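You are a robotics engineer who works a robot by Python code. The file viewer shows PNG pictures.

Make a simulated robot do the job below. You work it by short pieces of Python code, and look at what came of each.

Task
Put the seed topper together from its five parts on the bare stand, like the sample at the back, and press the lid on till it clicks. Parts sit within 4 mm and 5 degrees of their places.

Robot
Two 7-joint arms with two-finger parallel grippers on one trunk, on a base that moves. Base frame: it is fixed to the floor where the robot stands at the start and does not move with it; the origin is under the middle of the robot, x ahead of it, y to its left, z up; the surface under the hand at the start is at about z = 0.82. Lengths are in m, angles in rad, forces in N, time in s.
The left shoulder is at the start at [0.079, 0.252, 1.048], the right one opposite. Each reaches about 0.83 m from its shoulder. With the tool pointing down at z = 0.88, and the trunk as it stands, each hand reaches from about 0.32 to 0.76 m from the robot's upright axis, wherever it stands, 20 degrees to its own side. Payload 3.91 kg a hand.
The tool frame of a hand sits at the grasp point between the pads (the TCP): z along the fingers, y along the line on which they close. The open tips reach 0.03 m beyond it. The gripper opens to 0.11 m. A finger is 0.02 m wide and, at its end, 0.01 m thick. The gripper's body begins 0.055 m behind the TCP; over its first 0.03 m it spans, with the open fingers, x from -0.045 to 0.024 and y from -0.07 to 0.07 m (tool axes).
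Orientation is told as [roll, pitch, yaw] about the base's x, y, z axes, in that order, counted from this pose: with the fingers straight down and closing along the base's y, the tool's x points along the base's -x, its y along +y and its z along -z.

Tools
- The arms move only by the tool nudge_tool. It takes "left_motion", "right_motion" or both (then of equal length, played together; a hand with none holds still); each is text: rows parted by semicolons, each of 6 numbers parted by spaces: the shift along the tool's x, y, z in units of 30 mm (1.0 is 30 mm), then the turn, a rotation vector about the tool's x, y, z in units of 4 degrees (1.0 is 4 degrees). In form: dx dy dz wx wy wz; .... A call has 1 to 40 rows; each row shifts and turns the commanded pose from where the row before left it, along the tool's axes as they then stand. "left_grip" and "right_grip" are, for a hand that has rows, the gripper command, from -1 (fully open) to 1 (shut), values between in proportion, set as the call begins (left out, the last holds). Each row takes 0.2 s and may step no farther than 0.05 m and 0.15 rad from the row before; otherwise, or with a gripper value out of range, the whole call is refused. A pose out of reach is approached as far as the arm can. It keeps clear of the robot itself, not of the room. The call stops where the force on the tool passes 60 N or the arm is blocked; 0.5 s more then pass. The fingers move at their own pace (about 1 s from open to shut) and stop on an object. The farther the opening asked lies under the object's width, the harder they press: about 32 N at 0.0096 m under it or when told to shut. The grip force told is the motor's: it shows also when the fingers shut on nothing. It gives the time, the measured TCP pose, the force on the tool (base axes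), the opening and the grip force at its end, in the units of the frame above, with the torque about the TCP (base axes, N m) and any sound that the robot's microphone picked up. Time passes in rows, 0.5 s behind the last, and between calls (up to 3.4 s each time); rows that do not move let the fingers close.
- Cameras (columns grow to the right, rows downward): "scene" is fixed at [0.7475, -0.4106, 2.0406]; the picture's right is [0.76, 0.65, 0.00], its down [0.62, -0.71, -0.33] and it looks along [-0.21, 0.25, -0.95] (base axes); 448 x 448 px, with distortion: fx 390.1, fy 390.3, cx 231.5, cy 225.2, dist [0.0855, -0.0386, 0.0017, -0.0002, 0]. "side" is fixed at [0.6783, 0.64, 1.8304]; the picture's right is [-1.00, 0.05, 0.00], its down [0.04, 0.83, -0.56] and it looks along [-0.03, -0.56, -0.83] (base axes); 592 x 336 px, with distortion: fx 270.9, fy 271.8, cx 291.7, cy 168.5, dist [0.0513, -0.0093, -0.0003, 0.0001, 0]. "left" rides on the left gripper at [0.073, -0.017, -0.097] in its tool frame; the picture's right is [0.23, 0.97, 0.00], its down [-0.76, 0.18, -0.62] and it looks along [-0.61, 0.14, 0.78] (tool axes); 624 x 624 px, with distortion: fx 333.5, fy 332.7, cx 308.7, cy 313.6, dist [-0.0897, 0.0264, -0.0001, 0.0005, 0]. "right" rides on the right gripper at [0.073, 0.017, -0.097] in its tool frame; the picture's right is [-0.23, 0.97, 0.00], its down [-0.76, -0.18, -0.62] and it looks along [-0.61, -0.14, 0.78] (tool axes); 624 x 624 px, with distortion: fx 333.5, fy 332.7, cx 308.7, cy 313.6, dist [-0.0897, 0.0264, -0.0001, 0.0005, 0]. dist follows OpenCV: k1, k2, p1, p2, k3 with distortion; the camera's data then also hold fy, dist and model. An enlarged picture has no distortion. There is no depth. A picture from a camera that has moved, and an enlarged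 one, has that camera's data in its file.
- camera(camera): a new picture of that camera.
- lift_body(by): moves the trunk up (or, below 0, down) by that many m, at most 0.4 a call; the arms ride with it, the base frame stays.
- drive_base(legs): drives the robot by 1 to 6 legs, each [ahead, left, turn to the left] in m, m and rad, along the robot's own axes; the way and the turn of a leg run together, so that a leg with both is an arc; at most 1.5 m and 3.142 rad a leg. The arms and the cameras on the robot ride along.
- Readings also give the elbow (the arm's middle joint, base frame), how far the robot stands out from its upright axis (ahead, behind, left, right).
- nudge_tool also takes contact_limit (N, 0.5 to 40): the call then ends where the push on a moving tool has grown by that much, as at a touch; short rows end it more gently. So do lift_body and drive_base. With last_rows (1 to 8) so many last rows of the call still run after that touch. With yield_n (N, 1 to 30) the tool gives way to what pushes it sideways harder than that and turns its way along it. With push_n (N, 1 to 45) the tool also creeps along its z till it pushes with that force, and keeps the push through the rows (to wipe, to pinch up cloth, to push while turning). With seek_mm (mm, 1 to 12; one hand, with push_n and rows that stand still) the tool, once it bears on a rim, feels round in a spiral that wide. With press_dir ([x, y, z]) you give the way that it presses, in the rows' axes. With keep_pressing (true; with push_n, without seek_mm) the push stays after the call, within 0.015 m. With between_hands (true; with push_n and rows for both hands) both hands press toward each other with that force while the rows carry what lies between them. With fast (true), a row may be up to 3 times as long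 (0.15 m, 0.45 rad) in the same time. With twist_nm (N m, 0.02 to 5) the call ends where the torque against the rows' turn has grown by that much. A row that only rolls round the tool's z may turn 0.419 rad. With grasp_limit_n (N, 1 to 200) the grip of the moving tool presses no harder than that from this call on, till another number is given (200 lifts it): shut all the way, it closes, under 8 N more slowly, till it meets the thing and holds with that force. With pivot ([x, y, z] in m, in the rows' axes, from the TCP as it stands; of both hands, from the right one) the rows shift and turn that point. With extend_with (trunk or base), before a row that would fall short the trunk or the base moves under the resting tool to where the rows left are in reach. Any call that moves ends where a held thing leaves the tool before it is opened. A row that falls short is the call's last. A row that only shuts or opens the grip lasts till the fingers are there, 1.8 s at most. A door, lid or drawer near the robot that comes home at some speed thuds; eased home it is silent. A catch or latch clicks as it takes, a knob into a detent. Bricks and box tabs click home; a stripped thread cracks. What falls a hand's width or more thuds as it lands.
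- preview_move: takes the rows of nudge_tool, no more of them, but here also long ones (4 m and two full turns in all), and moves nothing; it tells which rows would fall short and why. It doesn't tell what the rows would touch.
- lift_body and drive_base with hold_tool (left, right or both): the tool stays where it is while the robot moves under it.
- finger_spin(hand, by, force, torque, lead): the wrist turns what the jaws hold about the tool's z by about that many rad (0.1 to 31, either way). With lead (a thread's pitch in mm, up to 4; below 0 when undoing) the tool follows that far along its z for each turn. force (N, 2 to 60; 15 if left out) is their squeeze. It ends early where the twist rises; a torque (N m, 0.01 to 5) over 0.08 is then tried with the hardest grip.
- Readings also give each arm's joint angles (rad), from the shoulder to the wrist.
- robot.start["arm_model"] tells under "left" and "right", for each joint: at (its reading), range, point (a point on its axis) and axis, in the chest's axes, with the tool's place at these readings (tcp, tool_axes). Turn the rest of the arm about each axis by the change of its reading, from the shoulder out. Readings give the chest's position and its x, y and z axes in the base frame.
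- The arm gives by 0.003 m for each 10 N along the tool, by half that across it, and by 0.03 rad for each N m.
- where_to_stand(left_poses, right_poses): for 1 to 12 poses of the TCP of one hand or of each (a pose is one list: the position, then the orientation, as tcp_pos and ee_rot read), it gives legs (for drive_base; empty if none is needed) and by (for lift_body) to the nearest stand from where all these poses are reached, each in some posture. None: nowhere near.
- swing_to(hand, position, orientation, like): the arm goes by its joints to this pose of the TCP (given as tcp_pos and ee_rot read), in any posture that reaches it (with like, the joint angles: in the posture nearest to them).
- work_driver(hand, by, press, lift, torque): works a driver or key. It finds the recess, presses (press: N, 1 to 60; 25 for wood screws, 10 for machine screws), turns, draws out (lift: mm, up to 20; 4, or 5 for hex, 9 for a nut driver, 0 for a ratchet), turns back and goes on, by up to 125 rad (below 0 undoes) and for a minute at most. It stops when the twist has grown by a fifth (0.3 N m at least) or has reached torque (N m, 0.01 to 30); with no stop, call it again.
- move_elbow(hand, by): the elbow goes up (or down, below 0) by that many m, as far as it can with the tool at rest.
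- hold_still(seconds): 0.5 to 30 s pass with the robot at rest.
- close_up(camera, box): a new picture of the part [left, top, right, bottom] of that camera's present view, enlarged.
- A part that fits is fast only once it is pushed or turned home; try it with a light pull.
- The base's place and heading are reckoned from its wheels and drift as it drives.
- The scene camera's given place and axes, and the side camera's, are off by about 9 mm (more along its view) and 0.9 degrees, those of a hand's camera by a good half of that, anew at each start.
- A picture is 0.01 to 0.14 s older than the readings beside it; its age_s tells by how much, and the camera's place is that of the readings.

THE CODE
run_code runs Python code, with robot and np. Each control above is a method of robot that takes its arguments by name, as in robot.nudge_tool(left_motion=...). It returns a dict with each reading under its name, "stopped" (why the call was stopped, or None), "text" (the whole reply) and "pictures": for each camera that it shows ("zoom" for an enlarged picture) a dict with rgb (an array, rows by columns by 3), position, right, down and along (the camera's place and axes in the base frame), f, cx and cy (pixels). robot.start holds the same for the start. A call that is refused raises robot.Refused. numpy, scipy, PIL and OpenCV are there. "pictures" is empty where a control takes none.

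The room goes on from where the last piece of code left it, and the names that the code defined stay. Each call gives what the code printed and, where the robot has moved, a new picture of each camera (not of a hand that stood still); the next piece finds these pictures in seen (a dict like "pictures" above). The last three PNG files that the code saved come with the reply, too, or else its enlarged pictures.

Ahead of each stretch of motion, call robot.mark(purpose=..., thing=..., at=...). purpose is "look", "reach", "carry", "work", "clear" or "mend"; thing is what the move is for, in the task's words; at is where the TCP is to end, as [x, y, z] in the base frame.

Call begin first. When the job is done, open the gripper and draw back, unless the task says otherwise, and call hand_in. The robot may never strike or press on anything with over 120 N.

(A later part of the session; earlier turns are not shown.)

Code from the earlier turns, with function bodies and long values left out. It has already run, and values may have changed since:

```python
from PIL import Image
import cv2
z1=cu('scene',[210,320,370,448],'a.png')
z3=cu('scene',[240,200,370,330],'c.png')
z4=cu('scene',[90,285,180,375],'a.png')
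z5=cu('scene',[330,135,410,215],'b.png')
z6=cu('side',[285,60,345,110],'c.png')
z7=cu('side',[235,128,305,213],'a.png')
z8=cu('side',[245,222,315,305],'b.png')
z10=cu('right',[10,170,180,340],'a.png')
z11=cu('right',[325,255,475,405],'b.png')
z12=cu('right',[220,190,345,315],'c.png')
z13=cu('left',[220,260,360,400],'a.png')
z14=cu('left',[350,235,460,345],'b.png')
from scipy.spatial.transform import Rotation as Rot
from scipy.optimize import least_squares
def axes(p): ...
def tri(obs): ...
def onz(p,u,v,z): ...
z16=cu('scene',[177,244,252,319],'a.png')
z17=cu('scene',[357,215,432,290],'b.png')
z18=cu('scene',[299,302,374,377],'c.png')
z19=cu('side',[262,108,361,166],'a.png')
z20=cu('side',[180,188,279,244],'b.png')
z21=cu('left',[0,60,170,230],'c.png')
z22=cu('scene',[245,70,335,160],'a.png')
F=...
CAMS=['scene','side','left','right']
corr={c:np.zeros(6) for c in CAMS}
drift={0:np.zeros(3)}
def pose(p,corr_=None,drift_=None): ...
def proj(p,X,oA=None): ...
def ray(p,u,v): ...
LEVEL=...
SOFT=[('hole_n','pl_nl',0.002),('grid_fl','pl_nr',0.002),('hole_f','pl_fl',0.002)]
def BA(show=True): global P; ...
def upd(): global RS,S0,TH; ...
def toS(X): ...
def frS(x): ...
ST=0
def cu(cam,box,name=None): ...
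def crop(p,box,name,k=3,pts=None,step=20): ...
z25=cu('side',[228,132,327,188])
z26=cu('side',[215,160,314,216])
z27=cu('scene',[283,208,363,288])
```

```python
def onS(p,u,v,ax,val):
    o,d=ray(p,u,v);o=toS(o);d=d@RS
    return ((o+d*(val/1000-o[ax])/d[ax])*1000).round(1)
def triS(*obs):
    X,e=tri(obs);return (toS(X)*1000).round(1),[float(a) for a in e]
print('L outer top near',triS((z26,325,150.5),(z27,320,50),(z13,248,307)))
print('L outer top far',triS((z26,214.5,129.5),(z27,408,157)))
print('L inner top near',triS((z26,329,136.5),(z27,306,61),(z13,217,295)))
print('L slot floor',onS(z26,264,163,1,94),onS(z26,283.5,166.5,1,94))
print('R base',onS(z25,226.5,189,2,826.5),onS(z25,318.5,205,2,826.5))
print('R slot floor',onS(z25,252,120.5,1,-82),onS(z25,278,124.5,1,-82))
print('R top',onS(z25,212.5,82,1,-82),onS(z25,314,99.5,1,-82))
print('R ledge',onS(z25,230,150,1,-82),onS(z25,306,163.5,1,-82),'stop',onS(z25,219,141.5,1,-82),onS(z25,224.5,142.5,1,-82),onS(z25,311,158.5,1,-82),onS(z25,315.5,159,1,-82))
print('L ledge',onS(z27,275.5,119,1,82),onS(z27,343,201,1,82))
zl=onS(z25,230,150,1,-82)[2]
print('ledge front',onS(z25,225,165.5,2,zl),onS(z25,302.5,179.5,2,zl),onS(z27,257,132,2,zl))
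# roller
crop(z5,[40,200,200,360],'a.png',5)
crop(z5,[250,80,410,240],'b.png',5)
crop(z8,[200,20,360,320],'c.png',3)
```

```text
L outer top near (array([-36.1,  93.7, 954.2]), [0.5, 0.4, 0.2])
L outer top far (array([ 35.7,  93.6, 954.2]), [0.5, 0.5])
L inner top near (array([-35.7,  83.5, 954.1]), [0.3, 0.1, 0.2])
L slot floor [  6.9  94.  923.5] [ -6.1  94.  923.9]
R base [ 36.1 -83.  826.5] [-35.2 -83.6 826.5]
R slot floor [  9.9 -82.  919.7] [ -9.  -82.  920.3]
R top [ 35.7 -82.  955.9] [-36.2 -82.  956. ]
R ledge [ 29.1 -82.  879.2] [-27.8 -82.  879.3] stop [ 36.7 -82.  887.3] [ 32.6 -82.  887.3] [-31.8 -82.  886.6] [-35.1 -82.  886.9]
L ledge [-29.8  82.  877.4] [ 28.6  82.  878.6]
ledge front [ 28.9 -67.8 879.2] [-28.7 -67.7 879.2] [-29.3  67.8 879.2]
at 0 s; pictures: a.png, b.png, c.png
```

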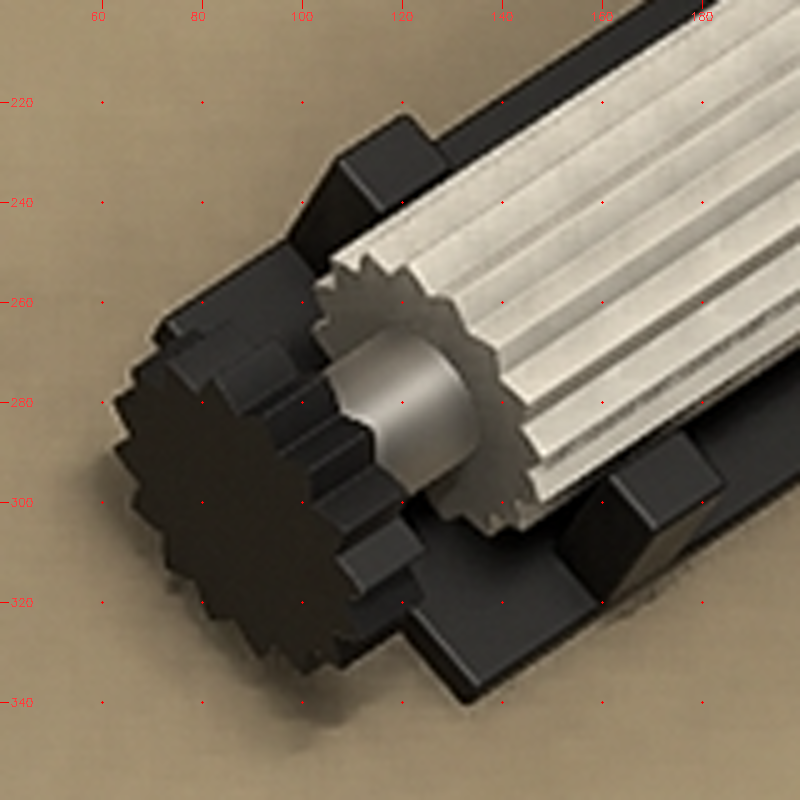

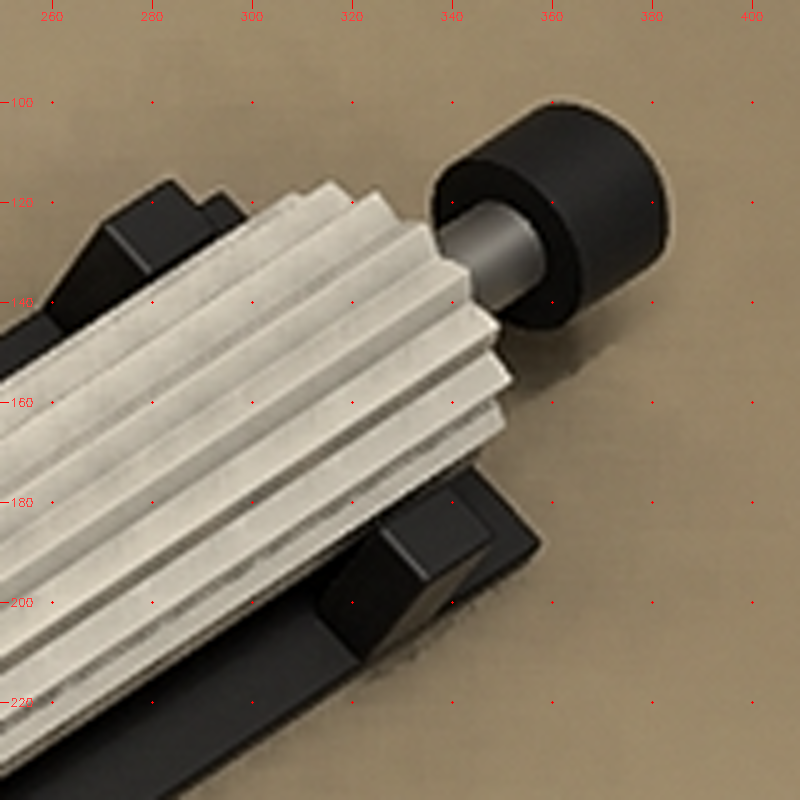

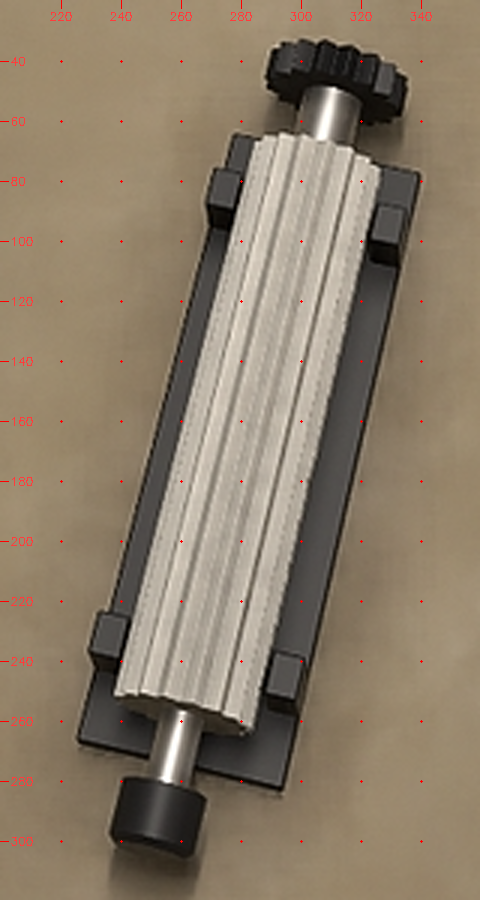

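```python
F['cr_nr']=[(z5,71.5,264.5),(z8,339.5,77),(z14,245,160)]
F['cr_fr']=[(z5,134,335.5),(z8,277.5,64)]
F['cr_fl']=[(z5,357.5,188),(z8,225.5,266)]
F['cr_nl']=[(z5,294,118),(z8,293.5,282)]
for n in ['cr_nr','cr_fr','cr_fl','cr_nl']: print(n,triS(*F[n]))
print('gear face',triS((z5,87,302),(z14,140,248)))
print('roller face',triS((z5,125,279),(z14,221,286)))
print('post',triS((z5,120.5,222.5),(z8,332,99)))
for zc in (841,843):
  print(zc,'knob end',onS(z8,251,299,2,zc),'roller L end',onS(z8,261,257.5,2,zc),'knob inner',onS(z5,351,128.5,2,zc),'roller R',onS(z5,125,279,2,zc))
  print(' edges',onS(z8,238,250,2,zc),onS(z8,284,261,2,zc),onS(z8,284,70,2,zc),onS(z8,326,78,2,zc))
  print(' gear',onS(z8,288,45,2,zc),onS(z8,335,54,2,zc))
crop(z6,[150,50,450,300],'a.png',3)
crop(z4,[0,0,448,448],'b.png',2)
z28=cu('side',[180,62,279,118]);crop(z28,[120,20,440,335],'c.png',3)
```

```text
cr_nr (array([-149.3,  239.5,  825. ]), [0.6, 0.7, 0.2])
cr_fr (array([-91. , 239.9, 826.1]), [1.1, 1.1])
cr_fl (array([-90.6, 418.7, 825.2]), [0.7, 0.7])
cr_nl (array([-149.4,  418.7,  825.5]), [0.7, 0.7])
gear face (array([-120.6,  218.9,  848. ]), [0.1, 0.1])
roller face (array([-120. ,  248.6,  845.5]), [0.0, 0.0])
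post (array([-148.9,  268.7,  849.2]), [0.6, 0.6])
841 knob end [-119.1  441.3  841. ] roller L end [-119.1  408.9  841. ] knob inner [-121.3  432.1  841. ] roller R [-120.9  251.1  841. ]
 edges [-98.9 407.3 841. ] [-138.4  407.5  841. ] [-99.1 249.5 841. ] [-138.1  248.7  841. ]
 gear [-97.  225.7 841. ] [-141.2  224.9  841. ]
843 knob end [-119.3  441.6  843. ] roller L end [-119.3  409.3  843. ] knob inner [-120.9  430.7  843. ] roller R [-120.5  250.   843. ]
 edges [-99.1 407.7 843. ] [-138.6  407.9  843. ] [-99.4 250.2 843. ] [-138.3  249.3  843. ]
 gear [-97.2 226.5 843. ] [-141.4  225.6  843. ]
at 0 s; pictures: a.png, b.png, c.png
```

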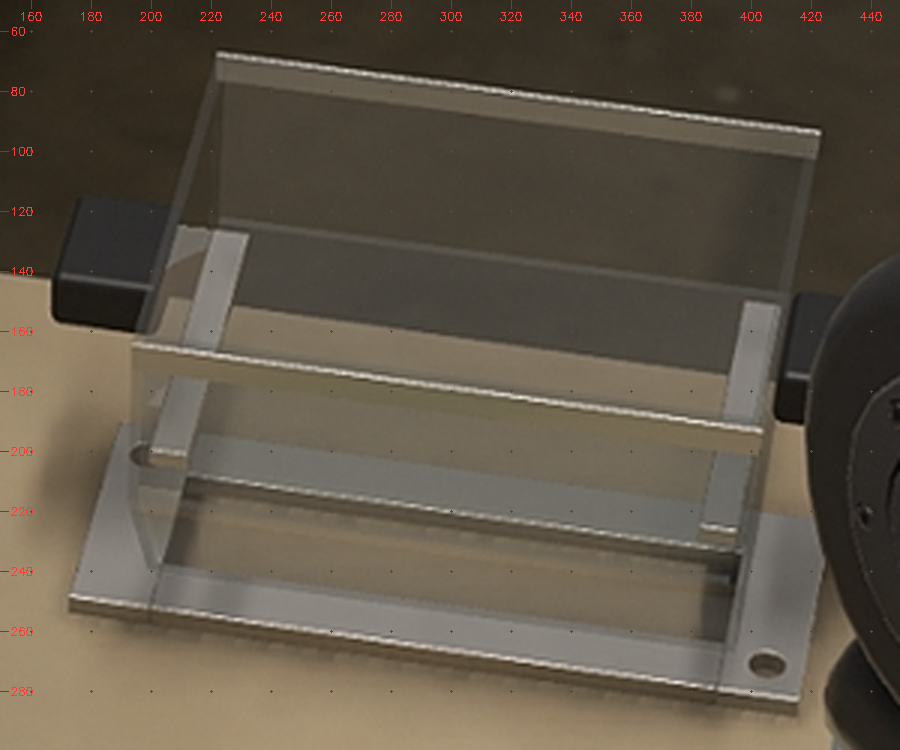

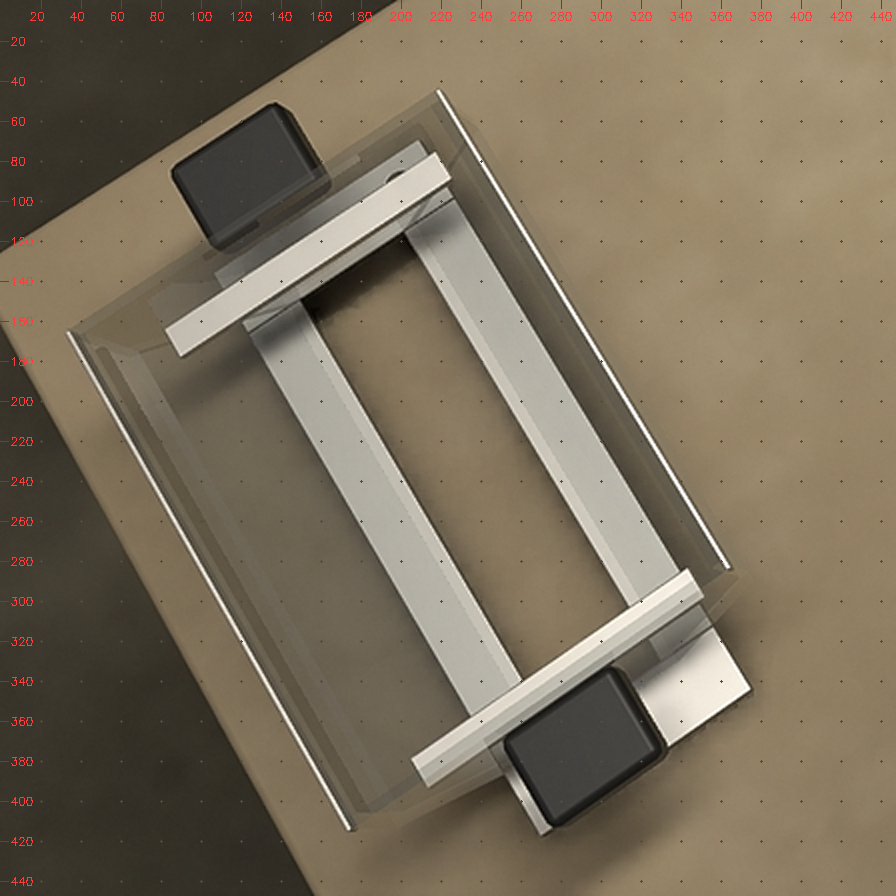

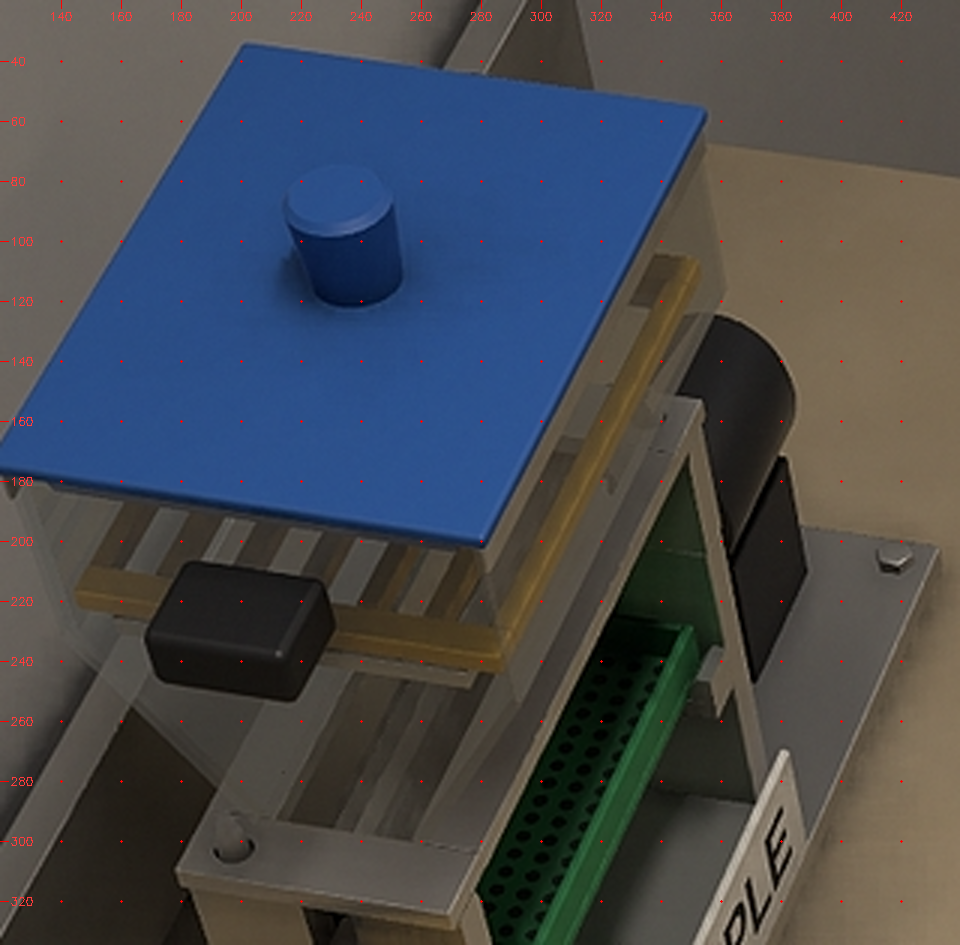

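```python
print('ledge near',triS((z4,82,164),(z6,410,151)),triS((z4,90,177.5),(z6,398.5,150)),triS((z4,226,89),(z6,383.5,224)))
print('ledge far',triS((z4,205,379.5),(z6,232.5,127.5)),triS((z4,343,283.5),(z6,212,200)))
print('flange',triS((z4,375,344),(z6,173,248.5),(z10,538,447)),triS((z6,415.5,282.5),(z10,420,73)))
print('handle far top',triS((z4,277,412),(z6,176,116)),triS((z4,330,375),(z6,167.5,143)))
for zz in (905,910,915): print('handles',zz,onS(z4,86,86,2,zz),onS(z4,137,51,2,zz),onS(z4,158,88,2,zz),onS(z4,106,123,2,zz))
print('wall bend',onS(z6,320,136,1,-637),'rim band',onS(z6,320,90,1,-637),onS(z6,320,80,1,-638))
print('sample lid',triS((z1,152,285),(z28,355.5,56)),triS((z1,308,168),(z28,281.5,200.5)),triS((z1,243,426),(z28,201,34)),triS((z1,281,296),(z28,233,85.5)))
print('sample bolt',triS((z1,52,350),(z28,418,205)))
# table edge
z29=cu('scene',[60,90,448,448]);Image.fromarray(z29['rgb']).save('a.png')
print('edge',onS(z4,0,126,2,820),onS(z4,198,0,2,820),onS(z5,0,128,2,820),onS(z5,200,0,2,820),onS(z4,0,158,2,820))
print('robot in S',toS([0,0,0]))
crop(z10,[20,40,320,340],'b.png',3);crop(z10,[280,40,580,340],'c.png',3)
```

```text
ledge near (array([-183.6, -625.4,  885.8]), [0.0, 0.0]) (array([-174.5, -625.3,  885.3]), [0.1, 0.1]) (array([-174.8, -536. ,  885.9]), [0.3, 0.3])
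ledge far (array([ -41.8, -624.8,  884.7]), [0.1, 0.1]) (array([ -42.6, -535.2,  885.7]), [0.1, 0.1])
flange (array([ -11.3, -543.9,  824.6]), [0.1, 0.2, 0.2]) (array([-206.9, -543.6,  826.3]), [0.9, 0.9])
handle far top (array([  -1.5, -595.9,  910.7]), [0.2, 0.2]) (array([  -1.7, -562.6,  910.8]), [0.2, 0.2])
handles 905 [-216.  -599.1  905. ] [-217.3 -565.3  905. ] [-191.9 -565.6  905. ] [-191.1 -599.6  905. ]
handles 910 [-214.5 -598.3  910. ] [-215.8 -564.6  910. ] [-190.5 -564.9  910. ] [-189.7 -598.8  910. ]
handles 915 [-213.  -597.4  915. ] [-214.3 -563.9  915. ] [-189.1 -564.2  915. ] [-188.3 -597.9  915. ]
wall bend [-110.8 -637.   878.9] rim band [-107.1 -637.   921.6] [-106.3 -638.   929.8]
sample lid (array([ 219.1, -379.5, 1066.8]), [0.3, 0.3]) (array([ 219.5, -219.3, 1065.7]), [0.4, 0.4]) (array([ 340.5, -380. , 1066.5]), [0.3, 0.3]) (array([ 280.2, -301. , 1089.1]), [0.4, 0.4])
sample bolt (array([ 235.1, -488.9,  829. ]), [0.3, 0.3])
edge [-249.4 -668.5  820. ] [-249.4 -530.5  820. ] [-249.1  265.2  820. ] [-249.5  429.6  820. ] [-232.3 -677.4  820. ]
robot in S [-0.7096 -0.2145  0.    ]
at 0 s; pictures: a.png, b.png, c.png
```

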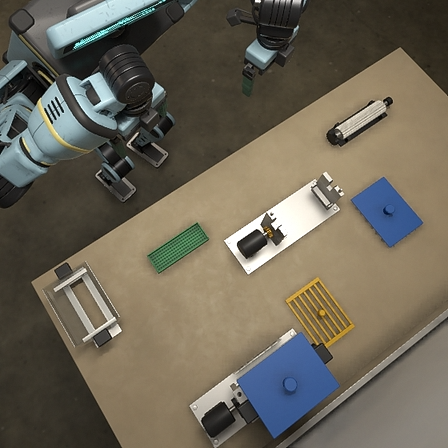

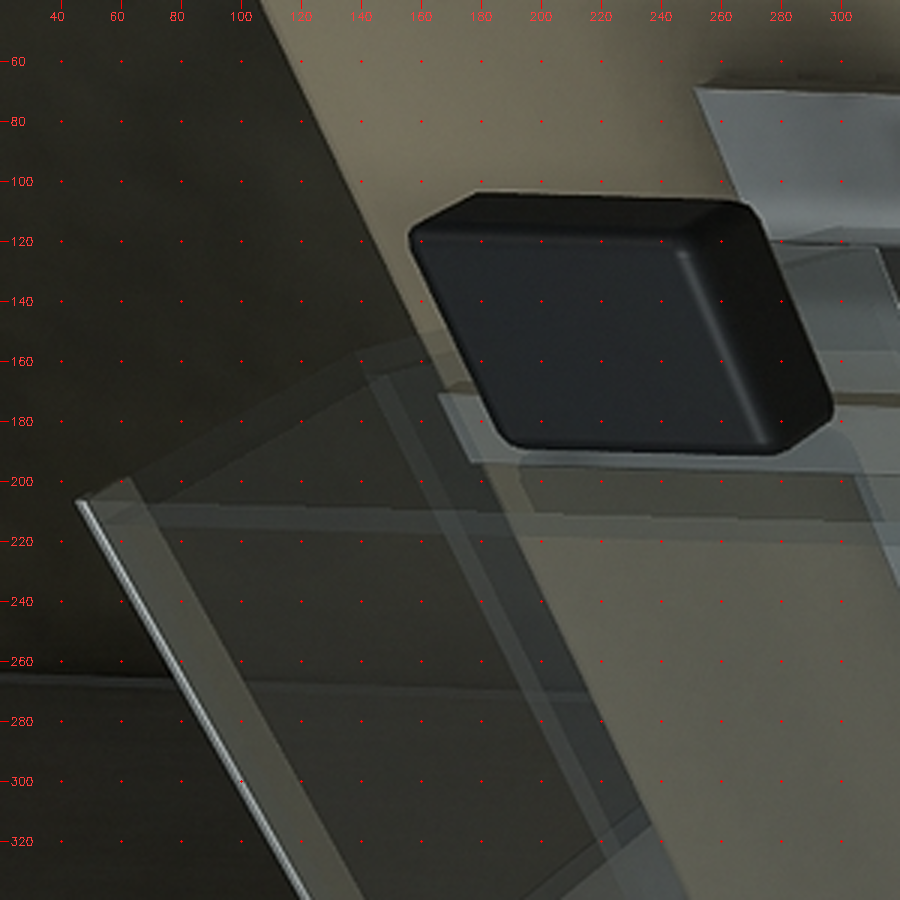

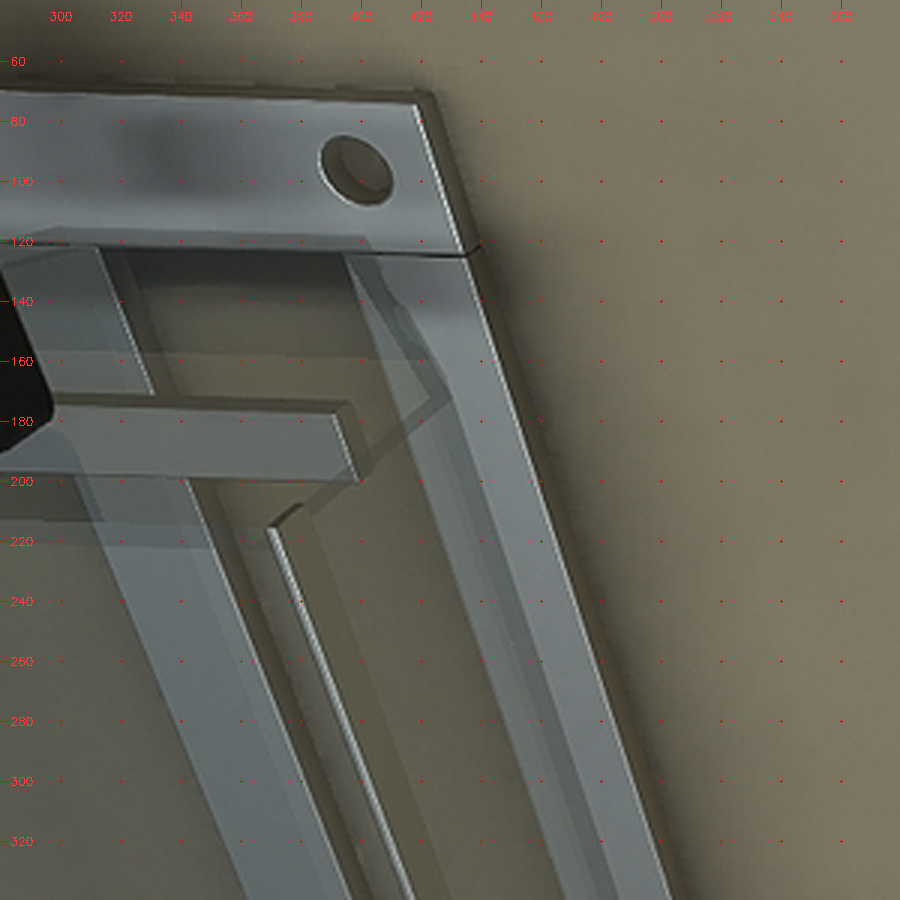

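```python
AM=robot.start['arm_model'];last=robot.start
R0=np.diag([-1.,1,-1])
def Rt(rpy): return Rot.from_euler('xyz',rpy).as_matrix()@R0
def fk(h,q):
    m=AM[h];R=np.eye(3);t=np.zeros(3);pts=[]
    for i in range(7):
        a=np.array(m['axis'][i]);p=np.array(m['point'][i]);pts.append(R@p+t)
        Ri=Rot.from_rotvec(a/np.linalg.norm(a)*(q[i]-m['at'][i])).as_matrix()
        t=t+R@(p-Ri@p);R=R@Ri
    return R@np.array(m['tcp'])+t,R@np.array(m['tool_axes']).T,pts
CA=np.array(last['chest axes']).T;CP=np.array(last['chest position'])
p,R,pts=fk('left',last['left_joint angles']);print(CA@p+CP,CA@R,[CA@x+CP for x in pts])
def ik(h,pos,yaw,q0=None):
    rg=np.array(AM[h]['range']);q0=np.clip(AM[h]['at'] if q0 is None else q0,rg[:,0]+.01,rg[:,1]-.01)
    Rg=CA.T@Rt([0,0,yaw]);pg=CA.T@(np.array(pos)-CP)
    def f(q):
        p,R,_=fk(h,q)
        return np.r_[(p-pg)*100,Rot.from_matrix(R@Rg.T).as_rotvec()*30,0.05*((q-rg.mean(1))/(rg[:,1]-rg[:,0])*2)**3]
    s=least_squares(f,q0,bounds=(rg[:,0],rg[:,1]),max_nfev=60)
    return s.x,np.linalg.norm(s.fun[:6]),CA@fk(h,s.x)[2][3]+CP
H=np.pi/2
plan={'right':[('tray',-108,-311,852,H),('tray hi',0,0,1030,H),('tray pl',0,0,910,H),('hop',-109,-522,920,0),('hop hi',-109,-522,1100,0),('hop ov',-57,0,1100,H),('hop pl',-57,0,1054,H)],
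'left':[('rol',-120,329,860,-H),('rol hi',0,0,1030,-H),('rol pl',0,0,942,-H),('grid hi',235,-106,1130,-H),('grid',235,-106,859,-H),('grid ov',0,0,1130,0),('grid pl',0,0,1058,0),('lid',129,215,862,-H),('lid ov',0,0,1140,0),('lid pl',0,0,1098,0)]}
for bu,bv,bh in[(-.48,-.1,0),(-.48,-.16,0)]:
    print('base',bu,bv)
    for h in plan:
        q=None
        for n,u,v,z,y in plan[h]:
            pos=Rot.from_rotvec([0,0,-bh]).apply([u/1000-bu,v/1000-bv,z/1000])
            q,e,el=ik(h,pos,y-bh,q);print(h,n,q.round(2),round(e,3),el.round(2))
print(robot.where_to_stand(left_poses=[list(frS(np.array([u,v,z])/1000))+[0,0,y+TH] for n,u,v,z,y in plan['left']],right_poses=[list(frS(np.array([u,v,z])/1000))+[0,0,y+TH] for n,u,v,z,y in plan['right']])['text'])
z30=cu('scene',[20,0,260,240],'a.png');z31=cu('side',[330,0,540,200],'b.png')
```

```text
[0.498  0.116  1.1958] [[-0.9999 -0.001   0.0009]
 [-0.001   1.      0.0011]
 [-0.0009  0.0011 -0.9999]] [array([0.0784, 0.1819, 1.0484]), array([0.0784, 0.2519, 1.0484]), array([0.154 , 0.2858, 1.104 ]), array([0.3374, 0.3366, 1.2417]), array([0.4019, 0.2787, 1.2969]), array([0.4978, 0.1158, 1.3858]), array([0.4979, 0.1159, 1.3308])]
base -0.48 -0.1
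right tray [ 2.96  0.53 -2.57  2.49 -1.6   0.78 -3.  ] 4.526 [ 0.3  -0.4   1.25]
right tray hi [ 2.23 -0.1  -1.14  1.46 -1.57  1.98 -3.  ] 6.193 [ 0.4  -0.19  1.09]
right tray pl [ 2.22 -0.03 -1.5   1.56 -1.57  1.63 -3.  ] 5.467 [ 0.41 -0.21  1.07]
right hop [ 1.73  1.55 -0.94  2.2  -1.45  1.75 -2.48] 0.0 [ 0.11 -0.58  1.05]
right hop hi [ 2.97  1.34 -1.76  1.95 -1.14  2.01 -2.44] 2.506 [ 0.15 -0.57  1.12]
right hop ov [ 2.4  -0.13 -1.1   1.42 -1.38  2.01 -3.  ] 3.138 [ 0.39 -0.18  1.14]
right hop pl [ 2.28 -0.13 -1.11  1.48 -1.48  2.01 -3.  ] 2.373 [ 0.4  -0.18  1.11]
left rol [ 1.81  1.12 -1.11  2.51 -1.54  2.01 -3.  ] 18.842 [0.24 0.54 1.  ]
left rol hi [ 2.2   0.41 -1.1   1.91 -1.38  2.01 -3.  ] 7.188 [0.39 0.36 1.08]
left rol pl [ 2.    0.41 -1.13  2.   -1.57  2.   -3.  ] 7.218 [0.39 0.36 1.02]
left grid hi [ 2.42  0.13 -1.29  1.31 -1.57  1.78 -3.  ] 23.767 [0.4  0.27 1.15]
left grid [ 2.5   0.03 -2.24  1.44 -1.57  0.86 -3.  ] 18.648 [0.4  0.24 1.15]
left grid ov [ 2.7   0.41 -1.51  1.51 -1.07  1.87 -1.96] 0.0 [0.35 0.36 1.22]
left grid pl [ 2.58  0.47 -1.54  1.67 -1.16  1.75 -1.89] 0.0 [0.36 0.38 1.18]
left lid [ 2.74  0.59 -2.57  2.01 -1.88  0.81 -3.  ] 17.856 [0.33 0.42 1.19]
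left lid ov [ 2.72  0.4  -1.51  1.48 -1.05  1.88 -1.97] 0.0 [0.34 0.36 1.22]
left lid pl [ 2.65  0.44 -1.52  1.59 -1.1   1.82 -1.92] 0.0 [0.35 0.37 1.2 ]
base -0.48 -0.16
right tray [ 2.38  0.69 -1.85  2.37 -1.57  1.38 -3.  ] 2.404 [ 0.35 -0.44  1.1 ]
right tray hi [ 2.29 -0.22 -1.21  1.32 -1.57  1.88 -3.  ] 7.244 [ 0.39 -0.15  1.1 ]
right tray pl [ 2.24 -0.18 -1.52  1.4  -1.57  1.59 -3.  ] 6.22 [ 0.4  -0.16  1.08]
right hop [ 2.07  1.42 -1.27  2.29 -1.43  1.75 -2.26] 0.0 [ 0.16 -0.58  1.05]
right hop hi [ 2.95  1.23 -1.71  2.01 -1.03  2.01 -2.26] 0.0 [ 0.18 -0.56  1.15]
right hop ov [ 2.4  -0.29 -1.08  1.26 -1.48  2.01 -3.  ] 4.398 [ 0.38 -0.13  1.14]
right hop pl [ 2.28 -0.29 -1.09  1.31 -1.57  2.01 -3.  ] 3.642 [ 0.38 -0.13  1.1 ]
left rol [ 2.78  1.09 -2.57  2.51 -1.96  1.39 -3.  ] 21.065 [0.23 0.54 1.13]
left rol hi [ 2.2   0.55 -1.09  2.01 -1.34  2.01 -3.  ] 8.909 [0.37 0.4  1.08]
left rol pl [ 2.    0.55 -1.11  2.1  -1.53  2.01 -3.  ] 8.923 [0.37 0.4  1.02]
left grid hi [ 2.38  0.22 -1.21  1.38 -1.57  1.88 -3.  ] 24.14 [0.4  0.3  1.14]
left grid [ 2.6   0.07 -2.42  1.55 -1.57  0.69 -3.  ] 18.623 [0.39 0.26 1.17]
left grid ov [ 2.7   0.56 -1.52  1.58 -1.08  1.9  -2.03] 0.0 [0.33 0.4  1.21]
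left grid pl [ 2.58  0.63 -1.53  1.75 -1.17  1.79 -1.97] 0.0 [0.34 0.42 1.17]
left lid [ 2.72  0.7  -2.57  2.   -1.97  0.86 -3.  ] 20.084 [0.32 0.45 1.17]
left lid ov [ 2.72  0.55 -1.51  1.55 -1.07  1.92 -2.04] 0.0 [0.33 0.4  1.21]
left lid pl [ 2.65  0.6  -1.52  1.66 -1.11  1.85 -2.  ] 0.0 [0.33 0.41 1.19]
legs: [[0.45, 0.075, 0.0], [0.0, 0.0, -0.524]]
by: 0.2
at 0 s; pictures: scene, side, a.png, b.png
```

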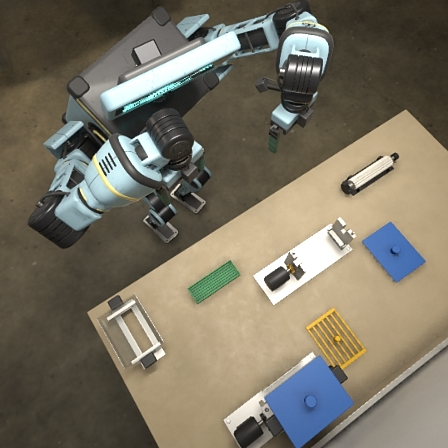

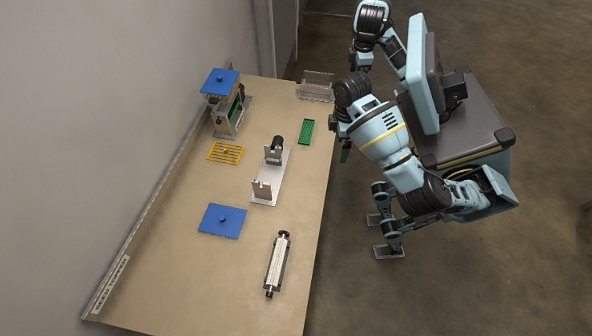

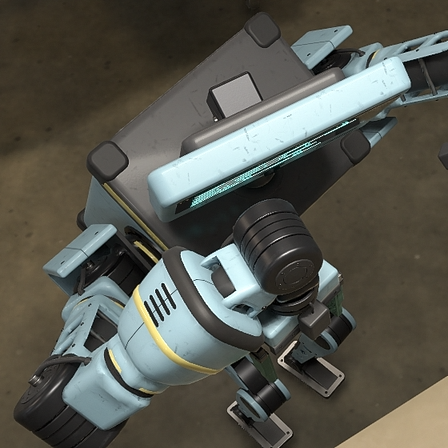

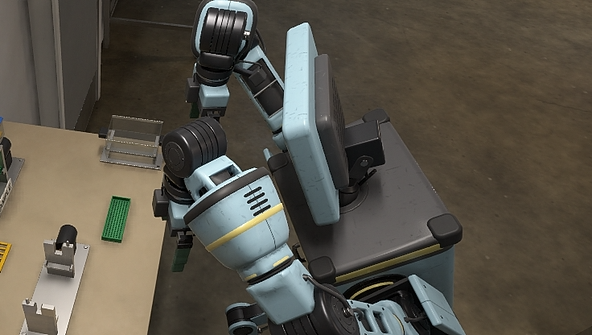

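```python
plan={'right':[('tray pre',-108,-311,960,-H),('tray',-108,-311,852,-H),('tray up',-108,-311,1000,-H),('tray hi',0,0,1030,-H),('tray pl',0,0,910,-H),('hop',-109,-522,920,0),('hop hi',-109,-522,1000,0),('hop mid',0,-300,1100,-H/2),('hop ov',57,0,1100,-H),('hop pl',57,0,1054,-H)],
'left':[('rol pre',-120,329,980,H),('rol',-120,329,860,H),('rol hi',0,0,1030,H),('rol pl',0,0,942,H),('grid hi',235,-106,1130,-H/2),('grid',235,-106,859,-H/2),('grid ov',0,0,1130,H/2),('grid pl',0,0,1058,H/2),('lid',129,215,862,0),('lid ov',0,0,1140,H),('lid pl',0,0,1098,H)]}
for bu,bv,bh in[(-.48,-.1,0),(-.50,-.1,0),(-.52,-.12,0),(-.50,-.15,0.1)]:
    print('base',bu,bv,bh)
    for h in plan:
        q=None
        for n,u,v,z,y in plan[h]:
            pos=Rot.from_rotvec([0,0,-bh]).apply([u/1000-bu,v/1000-bv,z/1000])
            q,e,el=ik(h,pos,y-bh,q);print(h,n,q.round(2),round(e,3),el.round(2))
print('trunk corner',tri([(z30,355,150),(z31,320,268)]))
print('head',tri([(z30,400,62),(z31,322,222)]))
tc=np.array(last['left_tcp_pos'])
for n,(u,v),zz in [('rail a',(126,268),.055),('rail b',(201,321),.055),('blue a',(135,208),.11),('blue b',(216,268),.11),('box',(303,293),.085),('box2',(259,264),.085),('cam',(75,111),.09),('cam2',(50,75),.12)]:
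    print(n,onz(z22,u,v,tc[2]+zz)-tc)
```

```text
base -0.48 -0.1 0
right tray pre [ 2.4   0.95 -1.48  2.31 -1.26  1.69 -0.18] 0.0 [ 0.29 -0.51  1.11]
right tray [ 2.17  0.97 -1.62  2.37 -1.58  1.54 -0.16] 0.0 [ 0.29 -0.51  1.05]
right tray up [ 2.48  0.93 -1.43  2.26 -1.16  1.75 -0.19] 0.0 [ 0.29 -0.5   1.12]
right tray hi [ 2.55 -0.1  -1.57  1.21 -1.18  1.67 -0.24] 0.0 [ 0.38 -0.19  1.18]
right tray pl [ 2.34 -0.07 -1.65  1.35 -1.37  1.53 -0.16] 0.0 [ 0.4  -0.2   1.11]
right hop [ 1.73  1.55 -0.94  2.2  -1.45  1.75 -2.48] 0.0 [ 0.11 -0.58  1.05]
right hop hi [ 2.17  1.47 -1.12  2.12 -1.31  1.97 -2.44] 0.0 [ 0.14 -0.58  1.06]
right hop mid [ 2.67  0.69 -1.54  1.68 -1.12  1.87 -1.29] 0.0 [ 0.32 -0.44  1.19]
right hop ov [ 2.64 -0.29 -1.6   0.64 -1.14  1.84 -0.59] 0.0 [ 0.35 -0.13  1.19]
right hop pl [ 2.57 -0.22 -1.61  0.83 -1.18  1.75 -0.5 ] 0.0 [ 0.37 -0.15  1.18]
left rol pre [ 1.94  1.53 -0.95  2.16 -1.33  1.92 -0.9 ] 0.0 [0.12 0.58 1.06]
left rol [ 1.01  1.67 -0.48  2.24 -1.53  1.48 -0.94] 0.001 [0.09 0.58 1.08]
left rol hi [ 2.55  0.49 -1.56  1.72 -1.19  1.7  -0.3 ] 0.0 [0.36 0.38 1.17]
left rol pl [ 2.4   0.51 -1.62  1.83 -1.34  1.58 -0.26] 0.0 [0.37 0.39 1.12]
left grid hi [ 2.49 -0.06 -1.33  0.69 -1.57  1.81 -3.  ] 10.969 [0.39 0.2  1.17]
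left grid [ 2.18 -0.04 -1.65  0.78 -1.57  1.45 -3.  ] 6.982 [0.41 0.21 1.06]
left grid ov [ 2.71  0.41 -1.53  1.51 -1.06  1.86 -1.18] 0.0 [0.35 0.36 1.22]
left grid pl [ 2.59  0.47 -1.55  1.67 -1.15  1.75 -1.11] 0.0 [0.36 0.38 1.18]
left lid [ 2.19  0.77 -1.64  1.37 -1.53  1.55 -2.55] 0.0 [0.34 0.46 1.06]
left lid ov [ 2.73  0.4  -1.53  1.48 -1.04  1.87 -0.4 ] 0.0 [0.34 0.36 1.22]
left lid pl [ 2.66  0.44 -1.53  1.59 -1.09  1.81 -0.36] 0.0 [0.35 0.37 1.2 ]
base -0.5 -0.1 0
right tray pre [ 2.4   0.93 -1.5   2.25 -1.28  1.68 -0.23] 0.0 [ 0.29 -0.5   1.11]
right tray [ 2.17  0.95 -1.62  2.3  -1.58  1.54 -0.21] 0.0 [ 0.3  -0.5   1.05]
right tray up [ 2.48  0.91 -1.46  2.19 -1.19  1.75 -0.24] 0.0 [ 0.29 -0.5   1.13]
right tray hi [ 2.54 -0.13 -1.59  1.11 -1.19  1.68 -0.31] 0.0 [ 0.38 -0.18  1.17]
right tray pl [ 2.33 -0.09 -1.65  1.27 -1.37  1.54 -0.23] 0.0 [ 0.4  -0.19  1.1 ]
right hop [ 1.95  1.49 -1.16  2.14 -1.47  1.76 -2.49] 0.0 [ 0.13 -0.58  1.05]
right hop hi [ 2.25  1.42 -1.22  2.05 -1.33  1.96 -2.46] 0.0 [ 0.15 -0.58  1.07]
right hop mid [ 2.67  0.66 -1.57  1.6  -1.14  1.87 -1.34] 0.0 [ 0.32 -0.43  1.19]
right hop ov [ 2.62 -0.4  -1.57  0.37 -1.23  1.9  -0.74] 0.12 [ 0.34 -0.09  1.18]
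right hop pl [ 2.55 -0.29 -1.61  0.65 -1.21  1.78 -0.6 ] 0.0 [ 0.36 -0.13  1.17]
left rol pre [ 2.12  1.48 -1.13  2.1  -1.36  1.92 -0.91] 0.0 [0.14 0.58 1.06]
left rol [ 1.53  1.55 -0.94  2.18 -1.57  1.59 -0.95] 0.0 [0.11 0.58 1.05]
left rol hi [ 2.54  0.46 -1.58  1.64 -1.2   1.7  -0.36] 0.0 [0.37 0.37 1.17]
left rol pl [ 2.39  0.49 -1.63  1.75 -1.35  1.58 -0.31] 0.0 [0.38 0.38 1.12]
left grid hi [ 2.49 -0.06 -1.36  0.68 -1.57  1.78 -3.  ] 12.455 [0.39 0.2  1.16]
left grid [ 2.18 -0.05 -1.67  0.75 -1.57  1.42 -3.  ] 8.469 [0.41 0.21 1.06]
left grid ov [ 2.71  0.39 -1.56  1.42 -1.07  1.86 -1.24] 0.0 [0.35 0.35 1.22]
left grid pl [ 2.59  0.44 -1.57  1.59 -1.16  1.75 -1.17] 0.0 [0.36 0.37 1.18]
left lid [ 2.19  0.71 -1.64  1.25 -1.53  1.54 -2.6 ] 0.0 [0.35 0.45 1.06]
left lid ov [ 2.72  0.38 -1.54  1.4  -1.07  1.88 -0.46] 0.001 [0.35 0.35 1.22]
left lid pl [ 2.66  0.42 -1.56  1.51 -1.11  1.81 -0.42] 0.0 [0.35 0.36 1.2 ]
base -0.52 -0.12 0
right tray pre [ 2.41  0.84 -1.53  2.16 -1.29  1.66 -0.23] 0.0 [ 0.31 -0.48  1.11]
right tray [ 2.19  0.86 -1.64  2.22 -1.57  1.52 -0.21] 0.0 [ 0.32 -0.48  1.06]
right tray up [ 2.49  0.83 -1.5   2.11 -1.2   1.72 -0.25] 0.0 [ 0.31 -0.48  1.13]
right tray hi [ 2.53 -0.23 -1.6   0.9  -1.2   1.71 -0.42] 0.0 [ 0.37 -0.15  1.17]
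right tray pl [ 2.31 -0.18 -1.65  1.08 -1.38  1.55 -0.32] 0.0 [ 0.4  -0.16  1.1 ]
right hop [ 2.09  1.4  -1.31  2.1  -1.47  1.75 -2.43] 0.0 [ 0.16 -0.58  1.05]
right hop hi [ 2.33  1.34 -1.33  2.02 -1.34  1.93 -2.41] 0.0 [ 0.18 -0.57  1.07]
right hop mid [ 2.66  0.58 -1.59  1.5  -1.15  1.85 -1.37] 0.0 [ 0.34 -0.41  1.19]
right hop ov [ 2.6  -0.4  -1.57  0.38 -1.24  1.85 -0.73] 2.395 [ 0.34 -0.09  1.18]
right hop pl [ 2.52 -0.4  -1.57  0.42 -1.29  1.8  -0.71] 1.188 [ 0.35 -0.09  1.16]
left rol pre [ 2.16  1.46 -1.2   2.   -1.4   1.92 -1.  ] 0.0 [0.14 0.58 1.06]
left rol [ 1.69  1.52 -1.09  2.08 -1.58  1.6  -1.02] 0.0 [0.12 0.58 1.04]
left rol hi [ 2.54  0.48 -1.6   1.59 -1.22  1.71 -0.45] 0.0 [0.36 0.38 1.17]
left rol pl [ 2.39  0.52 -1.64  1.7  -1.36  1.59 -0.4 ] 0.0 [0.37 0.39 1.12]
left grid hi [ 2.49 -0.02 -1.38  0.7  -1.57  1.75 -3.  ] 13.736 [0.39 0.22 1.16]
left grid [ 2.19 -0.01 -1.69  0.77 -1.57  1.39 -3.  ] 9.775 [0.41 0.22 1.06]
left grid ov [ 2.71  0.4  -1.59  1.36 -1.09  1.87 -1.33] 0.0 [0.35 0.35 1.22]
left grid pl [ 2.59  0.47 -1.59  1.54 -1.18  1.76 -1.25] 0.0 [0.36 0.37 1.18]
left lid [ 2.19  0.67 -1.64  1.1  -1.52  1.55 -2.71] 0.0 [0.36 0.44 1.06]
left lid ov [ 2.73  0.39 -1.59  1.33 -1.08  1.88 -0.55] 0.0 [0.35 0.35 1.22]
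left lid pl [ 2.66  0.43 -1.59  1.45 -1.13  1.81 -0.51] 0.0 [0.35 0.36 1.2 ]
base -0.5 -0.15 0.1
right tray pre [ 2.41  0.91 -1.49  2.3  -1.26  1.67 -0.06] 0.0 [ 0.3  -0.5   1.11]
right tray [ 2.18  0.92 -1.63  2.36 -1.58  1.53 -0.04] 0.0 [ 0.3  -0.5   1.05]
right tray up [ 2.48  0.89 -1.44  2.25 -1.16  1.74 -0.07] 0.0 [ 0.3  -0.49  1.13]
right tray hi [ 2.54 -0.14 -1.6   1.05 -1.19  1.69 -0.26] 0.0 [ 0.38 -0.17  1.17]
right tray pl [ 2.32 -0.1  -1.65  1.21 -1.37  1.54 -0.17] 0.0 [ 0.4  -0.19  1.1 ]
right hop [ 1.1   1.6  -0.32  2.28 -1.41  1.71 -2.33] 0.001 [ 0.1  -0.59  1.06]
right hop hi [ 2.12  1.49 -1.04  2.2  -1.26  1.97 -2.28] 0.0 [ 0.13 -0.58  1.06]
right hop mid [ 2.67  0.68 -1.54  1.67 -1.12  1.87 -1.19] 0.0 [ 0.32 -0.44  1.19]
right hop ov [ 2.61 -0.4  -1.57  0.34 -1.25  1.9  -0.68] 0.527 [ 0.34 -0.09  1.18]
right hop pl [ 2.54 -0.31 -1.62  0.56 -1.23  1.8  -0.57] 0.001 [ 0.36 -0.12  1.17]
left rol pre [ 2.27  1.38 -1.33  1.94 -1.41  1.9  -1.09] 0.0 [0.17 0.57 1.07]
left rol [ 1.89  1.44 -1.29  2.01 -1.59  1.61 -1.1 ] 0.0 [0.15 0.58 1.04]
left rol hi [ 2.54  0.44 -1.6   1.59 -1.21  1.7  -0.5 ] 0.0 [0.37 0.37 1.17]
left rol pl [ 2.39  0.48 -1.64  1.7  -1.35  1.58 -0.45] 0.0 [0.38 0.38 1.12]
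left grid hi [ 2.48 -0.07 -1.35  0.73 -1.57  1.75 -3.  ] 13.986 [0.39 0.2  1.16]
left grid [ 2.19 -0.07 -1.7   0.8  -1.57  1.38 -3.  ] 10.045 [0.41 0.2  1.06]
left grid ov [ 2.71  0.36 -1.57  1.37 -1.08  1.86 -1.38] 0.0 [0.35 0.34 1.22]
left grid pl [ 2.59  0.43 -1.59  1.54 -1.17  1.75 -1.31] 0.0 [0.36 0.36 1.18]
left lid [ 2.19  0.58 -1.64  1.04 -1.52  1.55 -2.79] 0.0 [0.37 0.41 1.06]
left lid ov [ 2.73  0.35 -1.58  1.34 -1.07  1.87 -0.61] 0.0 [0.35 0.34 1.22]
left lid pl [ 2.66  0.39 -1.58  1.45 -1.12  1.81 -0.56] 0.0 [0.36 0.35 1.2 ]
trunk corner (array([0.2083, 0.1447, 1.1063]), [np.float64(0.7), np.float64(0.7)])
head (array([0.2786, 0.1762, 1.2856]), [np.float64(10.9), np.float64(10.9)])
rail a [-0.0198 -0.0557  0.055 ]
rail b [ 0.0247 -0.0554  0.055 ]
blue a [-0.017  -0.0613  0.11  ]
blue b [ 0.0293 -0.0625  0.11  ]
box [ 0.0593 -0.0317  0.085 ]
box2 [ 0.035  -0.0325  0.085 ]
cam [-0.0787 -0.0253  0.09  ]
cam2 [-0.0862 -0.0373  0.12  ]
at 0 s; pictures: none, as the robot has not moved
```

```python
def armpts(h,r):
    CA=np.array(r['chest axes']).T;CP=np.array(r['chest position'])
    p,R,pts=fk(h,r[h+'_joint angles']);return [CA@x+CP for x in pts]+[CA@p+CP]
def overlay(p,name,segs=(),circ=(),k=2,box=None):
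    l,t,r,b=box or (0,0,p['rgb'].shape[1],p['rgb'].shape[0])
    im=cv2.resize(p['rgb'][t:b,l:r],None,fx=k,fy=k,interpolation=cv2.INTER_CUBIC);oA=pose(p)
    def px(X): return tuple((((proj(p,X,oA)-[l,t]+.5)*k-.5)*16).round().astype(int).tolist())
    for s in segs:
        if min((np.array(s[0])-oA[0])@oA[1][:,2],(np.array(s[1])-oA[0])@oA[1][:,2])>0.01:
            cv2.line(im,px(s[0]),px(s[1]),s[2] if len(s)>2 else (255,0,0),1,cv2.LINE_AA,4)
    for X,rr in circ: cv2.circle(im,px(X),int(16*k*rr*p['f']/((X-oA[0])@oA[1][:,2])),(255,255,0),1,cv2.LINE_AA,4)
    Image.fromarray(im).save(name)
segs=[];circ=[]
for h in('left','right'):
    a=armpts(h,last);segs+=[(a[i],a[i+1]) for i in range(7)]
    d=(a[4]-a[5]);d/=np.linalg.norm(d)
    circ+=[(a[5]+d*s,0.05) for s in(0,.1,.2)]+[(a[3],.05)]
z32=cu('scene',[20,0,350,270]);overlay(z32,'a.png',segs,circ);overlay(z31,'b.png',segs,circ)
r=robot.preview_move(right_motion='-4 -3 8 0 0 26')
print({k:v for k,v in r.items() if k!='pictures'})
```

```text
{'stopped': None, 'text': 'every row is in reach', 'every row is in reach': ''}
at 0 s; pictures: scene, side, a.png, b.png
```

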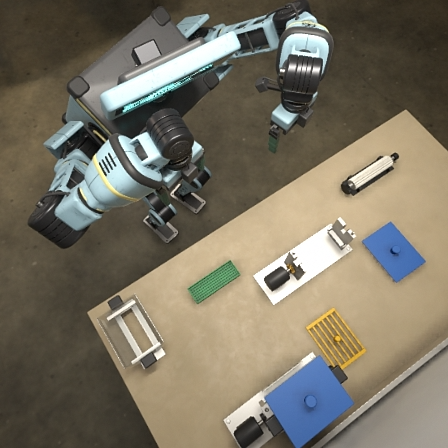

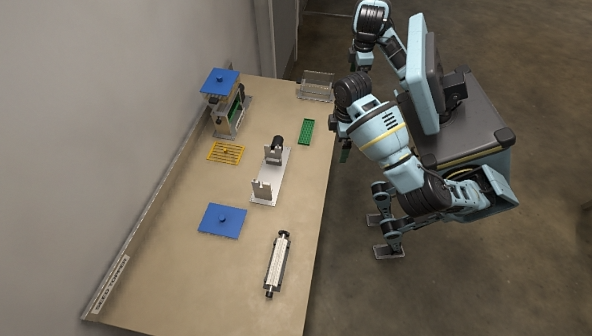

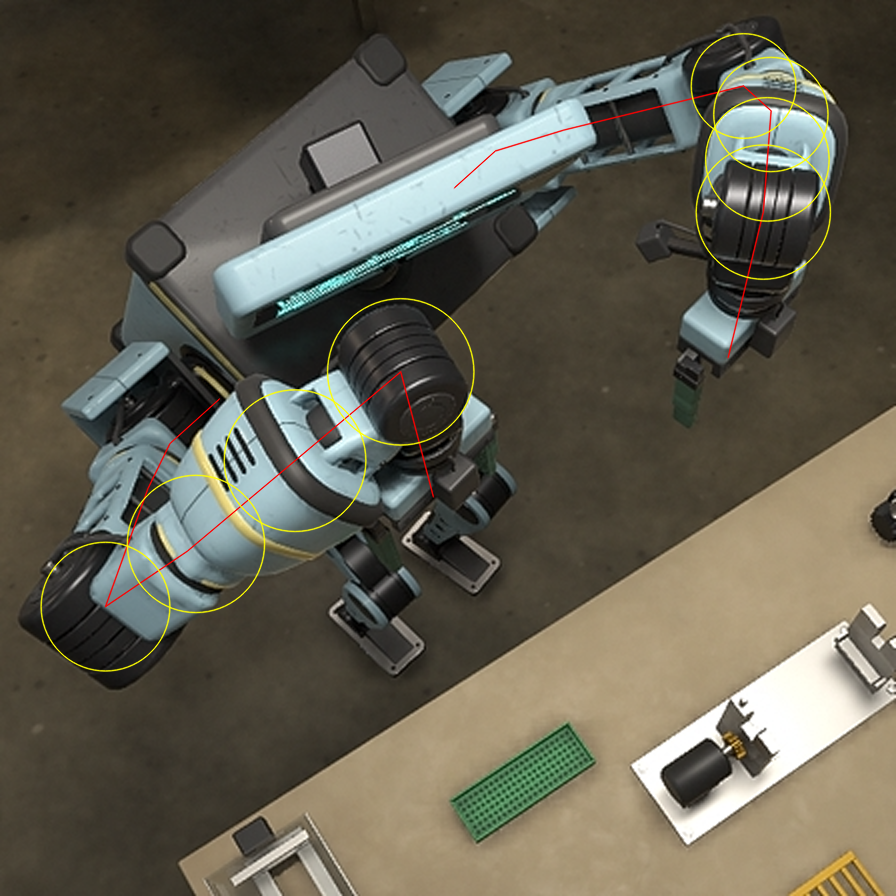

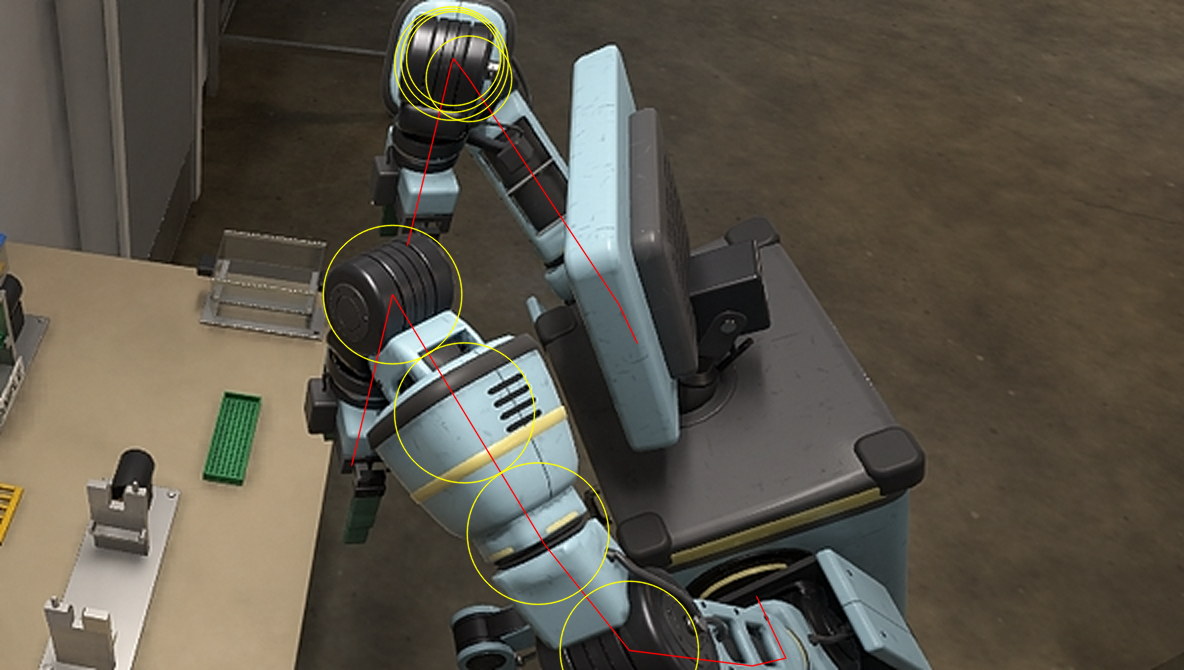

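```python
def leg_to(xy,th,r):
    x,y,h=r['robot x, y, heading'];t=th-h
    d=Rot.from_rotvec([0,0,-h]).apply([xy[0]-x,xy[1]-y,0])[:2]
    if abs(t)<1e-4: return [float(d[0]),float(d[1]),0.]
    V=np.array([[np.sin(t),-(1-np.cos(t))],[1-np.cos(t),np.sin(t)]])/t
    w=np.linalg.solve(V,d);return [float(w[0]),float(w[1]),float(t)]
leg=leg_to(frS([-.48,-.085,0]),TH,last);print(leg,frS([-.48,-.085,0]))
robot.mark(purpose='reach',thing='green sieve tray',at=frS([-.108,-.311,.853]).tolist())
last=robot.drive_base(legs=[leg]);print(last['text'])
```

```text
[0.242832076757249, 0.09830312824945875, -0.26342233640368007] [0.2555 0.0648 0.    ]
clock: 2.2
left_tcp_pos: [0.759, 0.0566, 1.1943]
left_ee_rot: [0.001, -0.002, -0.246]
left_wrist_force: [0.0, 0.0, 0.3]
left_moment: [0.02, 0.03, 0.03]
left_width: 0.1097
left_gripper_force: 0.1
left_joint angles: [2.782, 0.346, -1.496, 1.246, -1.059, 2.011, -2.103]
left_elbow: [0.6562, 0.3066, 1.2423]
right_tcp_pos: [0.5927, -0.1927, 1.2135]
right_ee_rot: [0.001, -0.001, -0.248]
right_wrist_force: [0.1, -0.2, 0.6]
right_moment: [-0.02, -0.04, -0.01]
right_width: 0.1101
right_gripper_force: 0.1
right_joint angles: [2.915, 0.592, -1.473, 1.623, -0.848, 2.011, -1.909]
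right_elbow: [0.423, -0.4043, 1.2521]
trunk travel left (down, up): [-0.31, 0.204]
robot x, y, heading: [0.2467, 0.0675, -0.249]
stands out: [0.55, 0.314, 0.408, 0.482]
chest position: [0.3074, 0.05, 1.0601]
chest axes: [[0.8123, -0.2051, -0.546], [0.2447, 0.9696, -0.0003], [0.5295, -0.1333, 0.8378]]
at 2 s; pictures: scene, right, left, side
```

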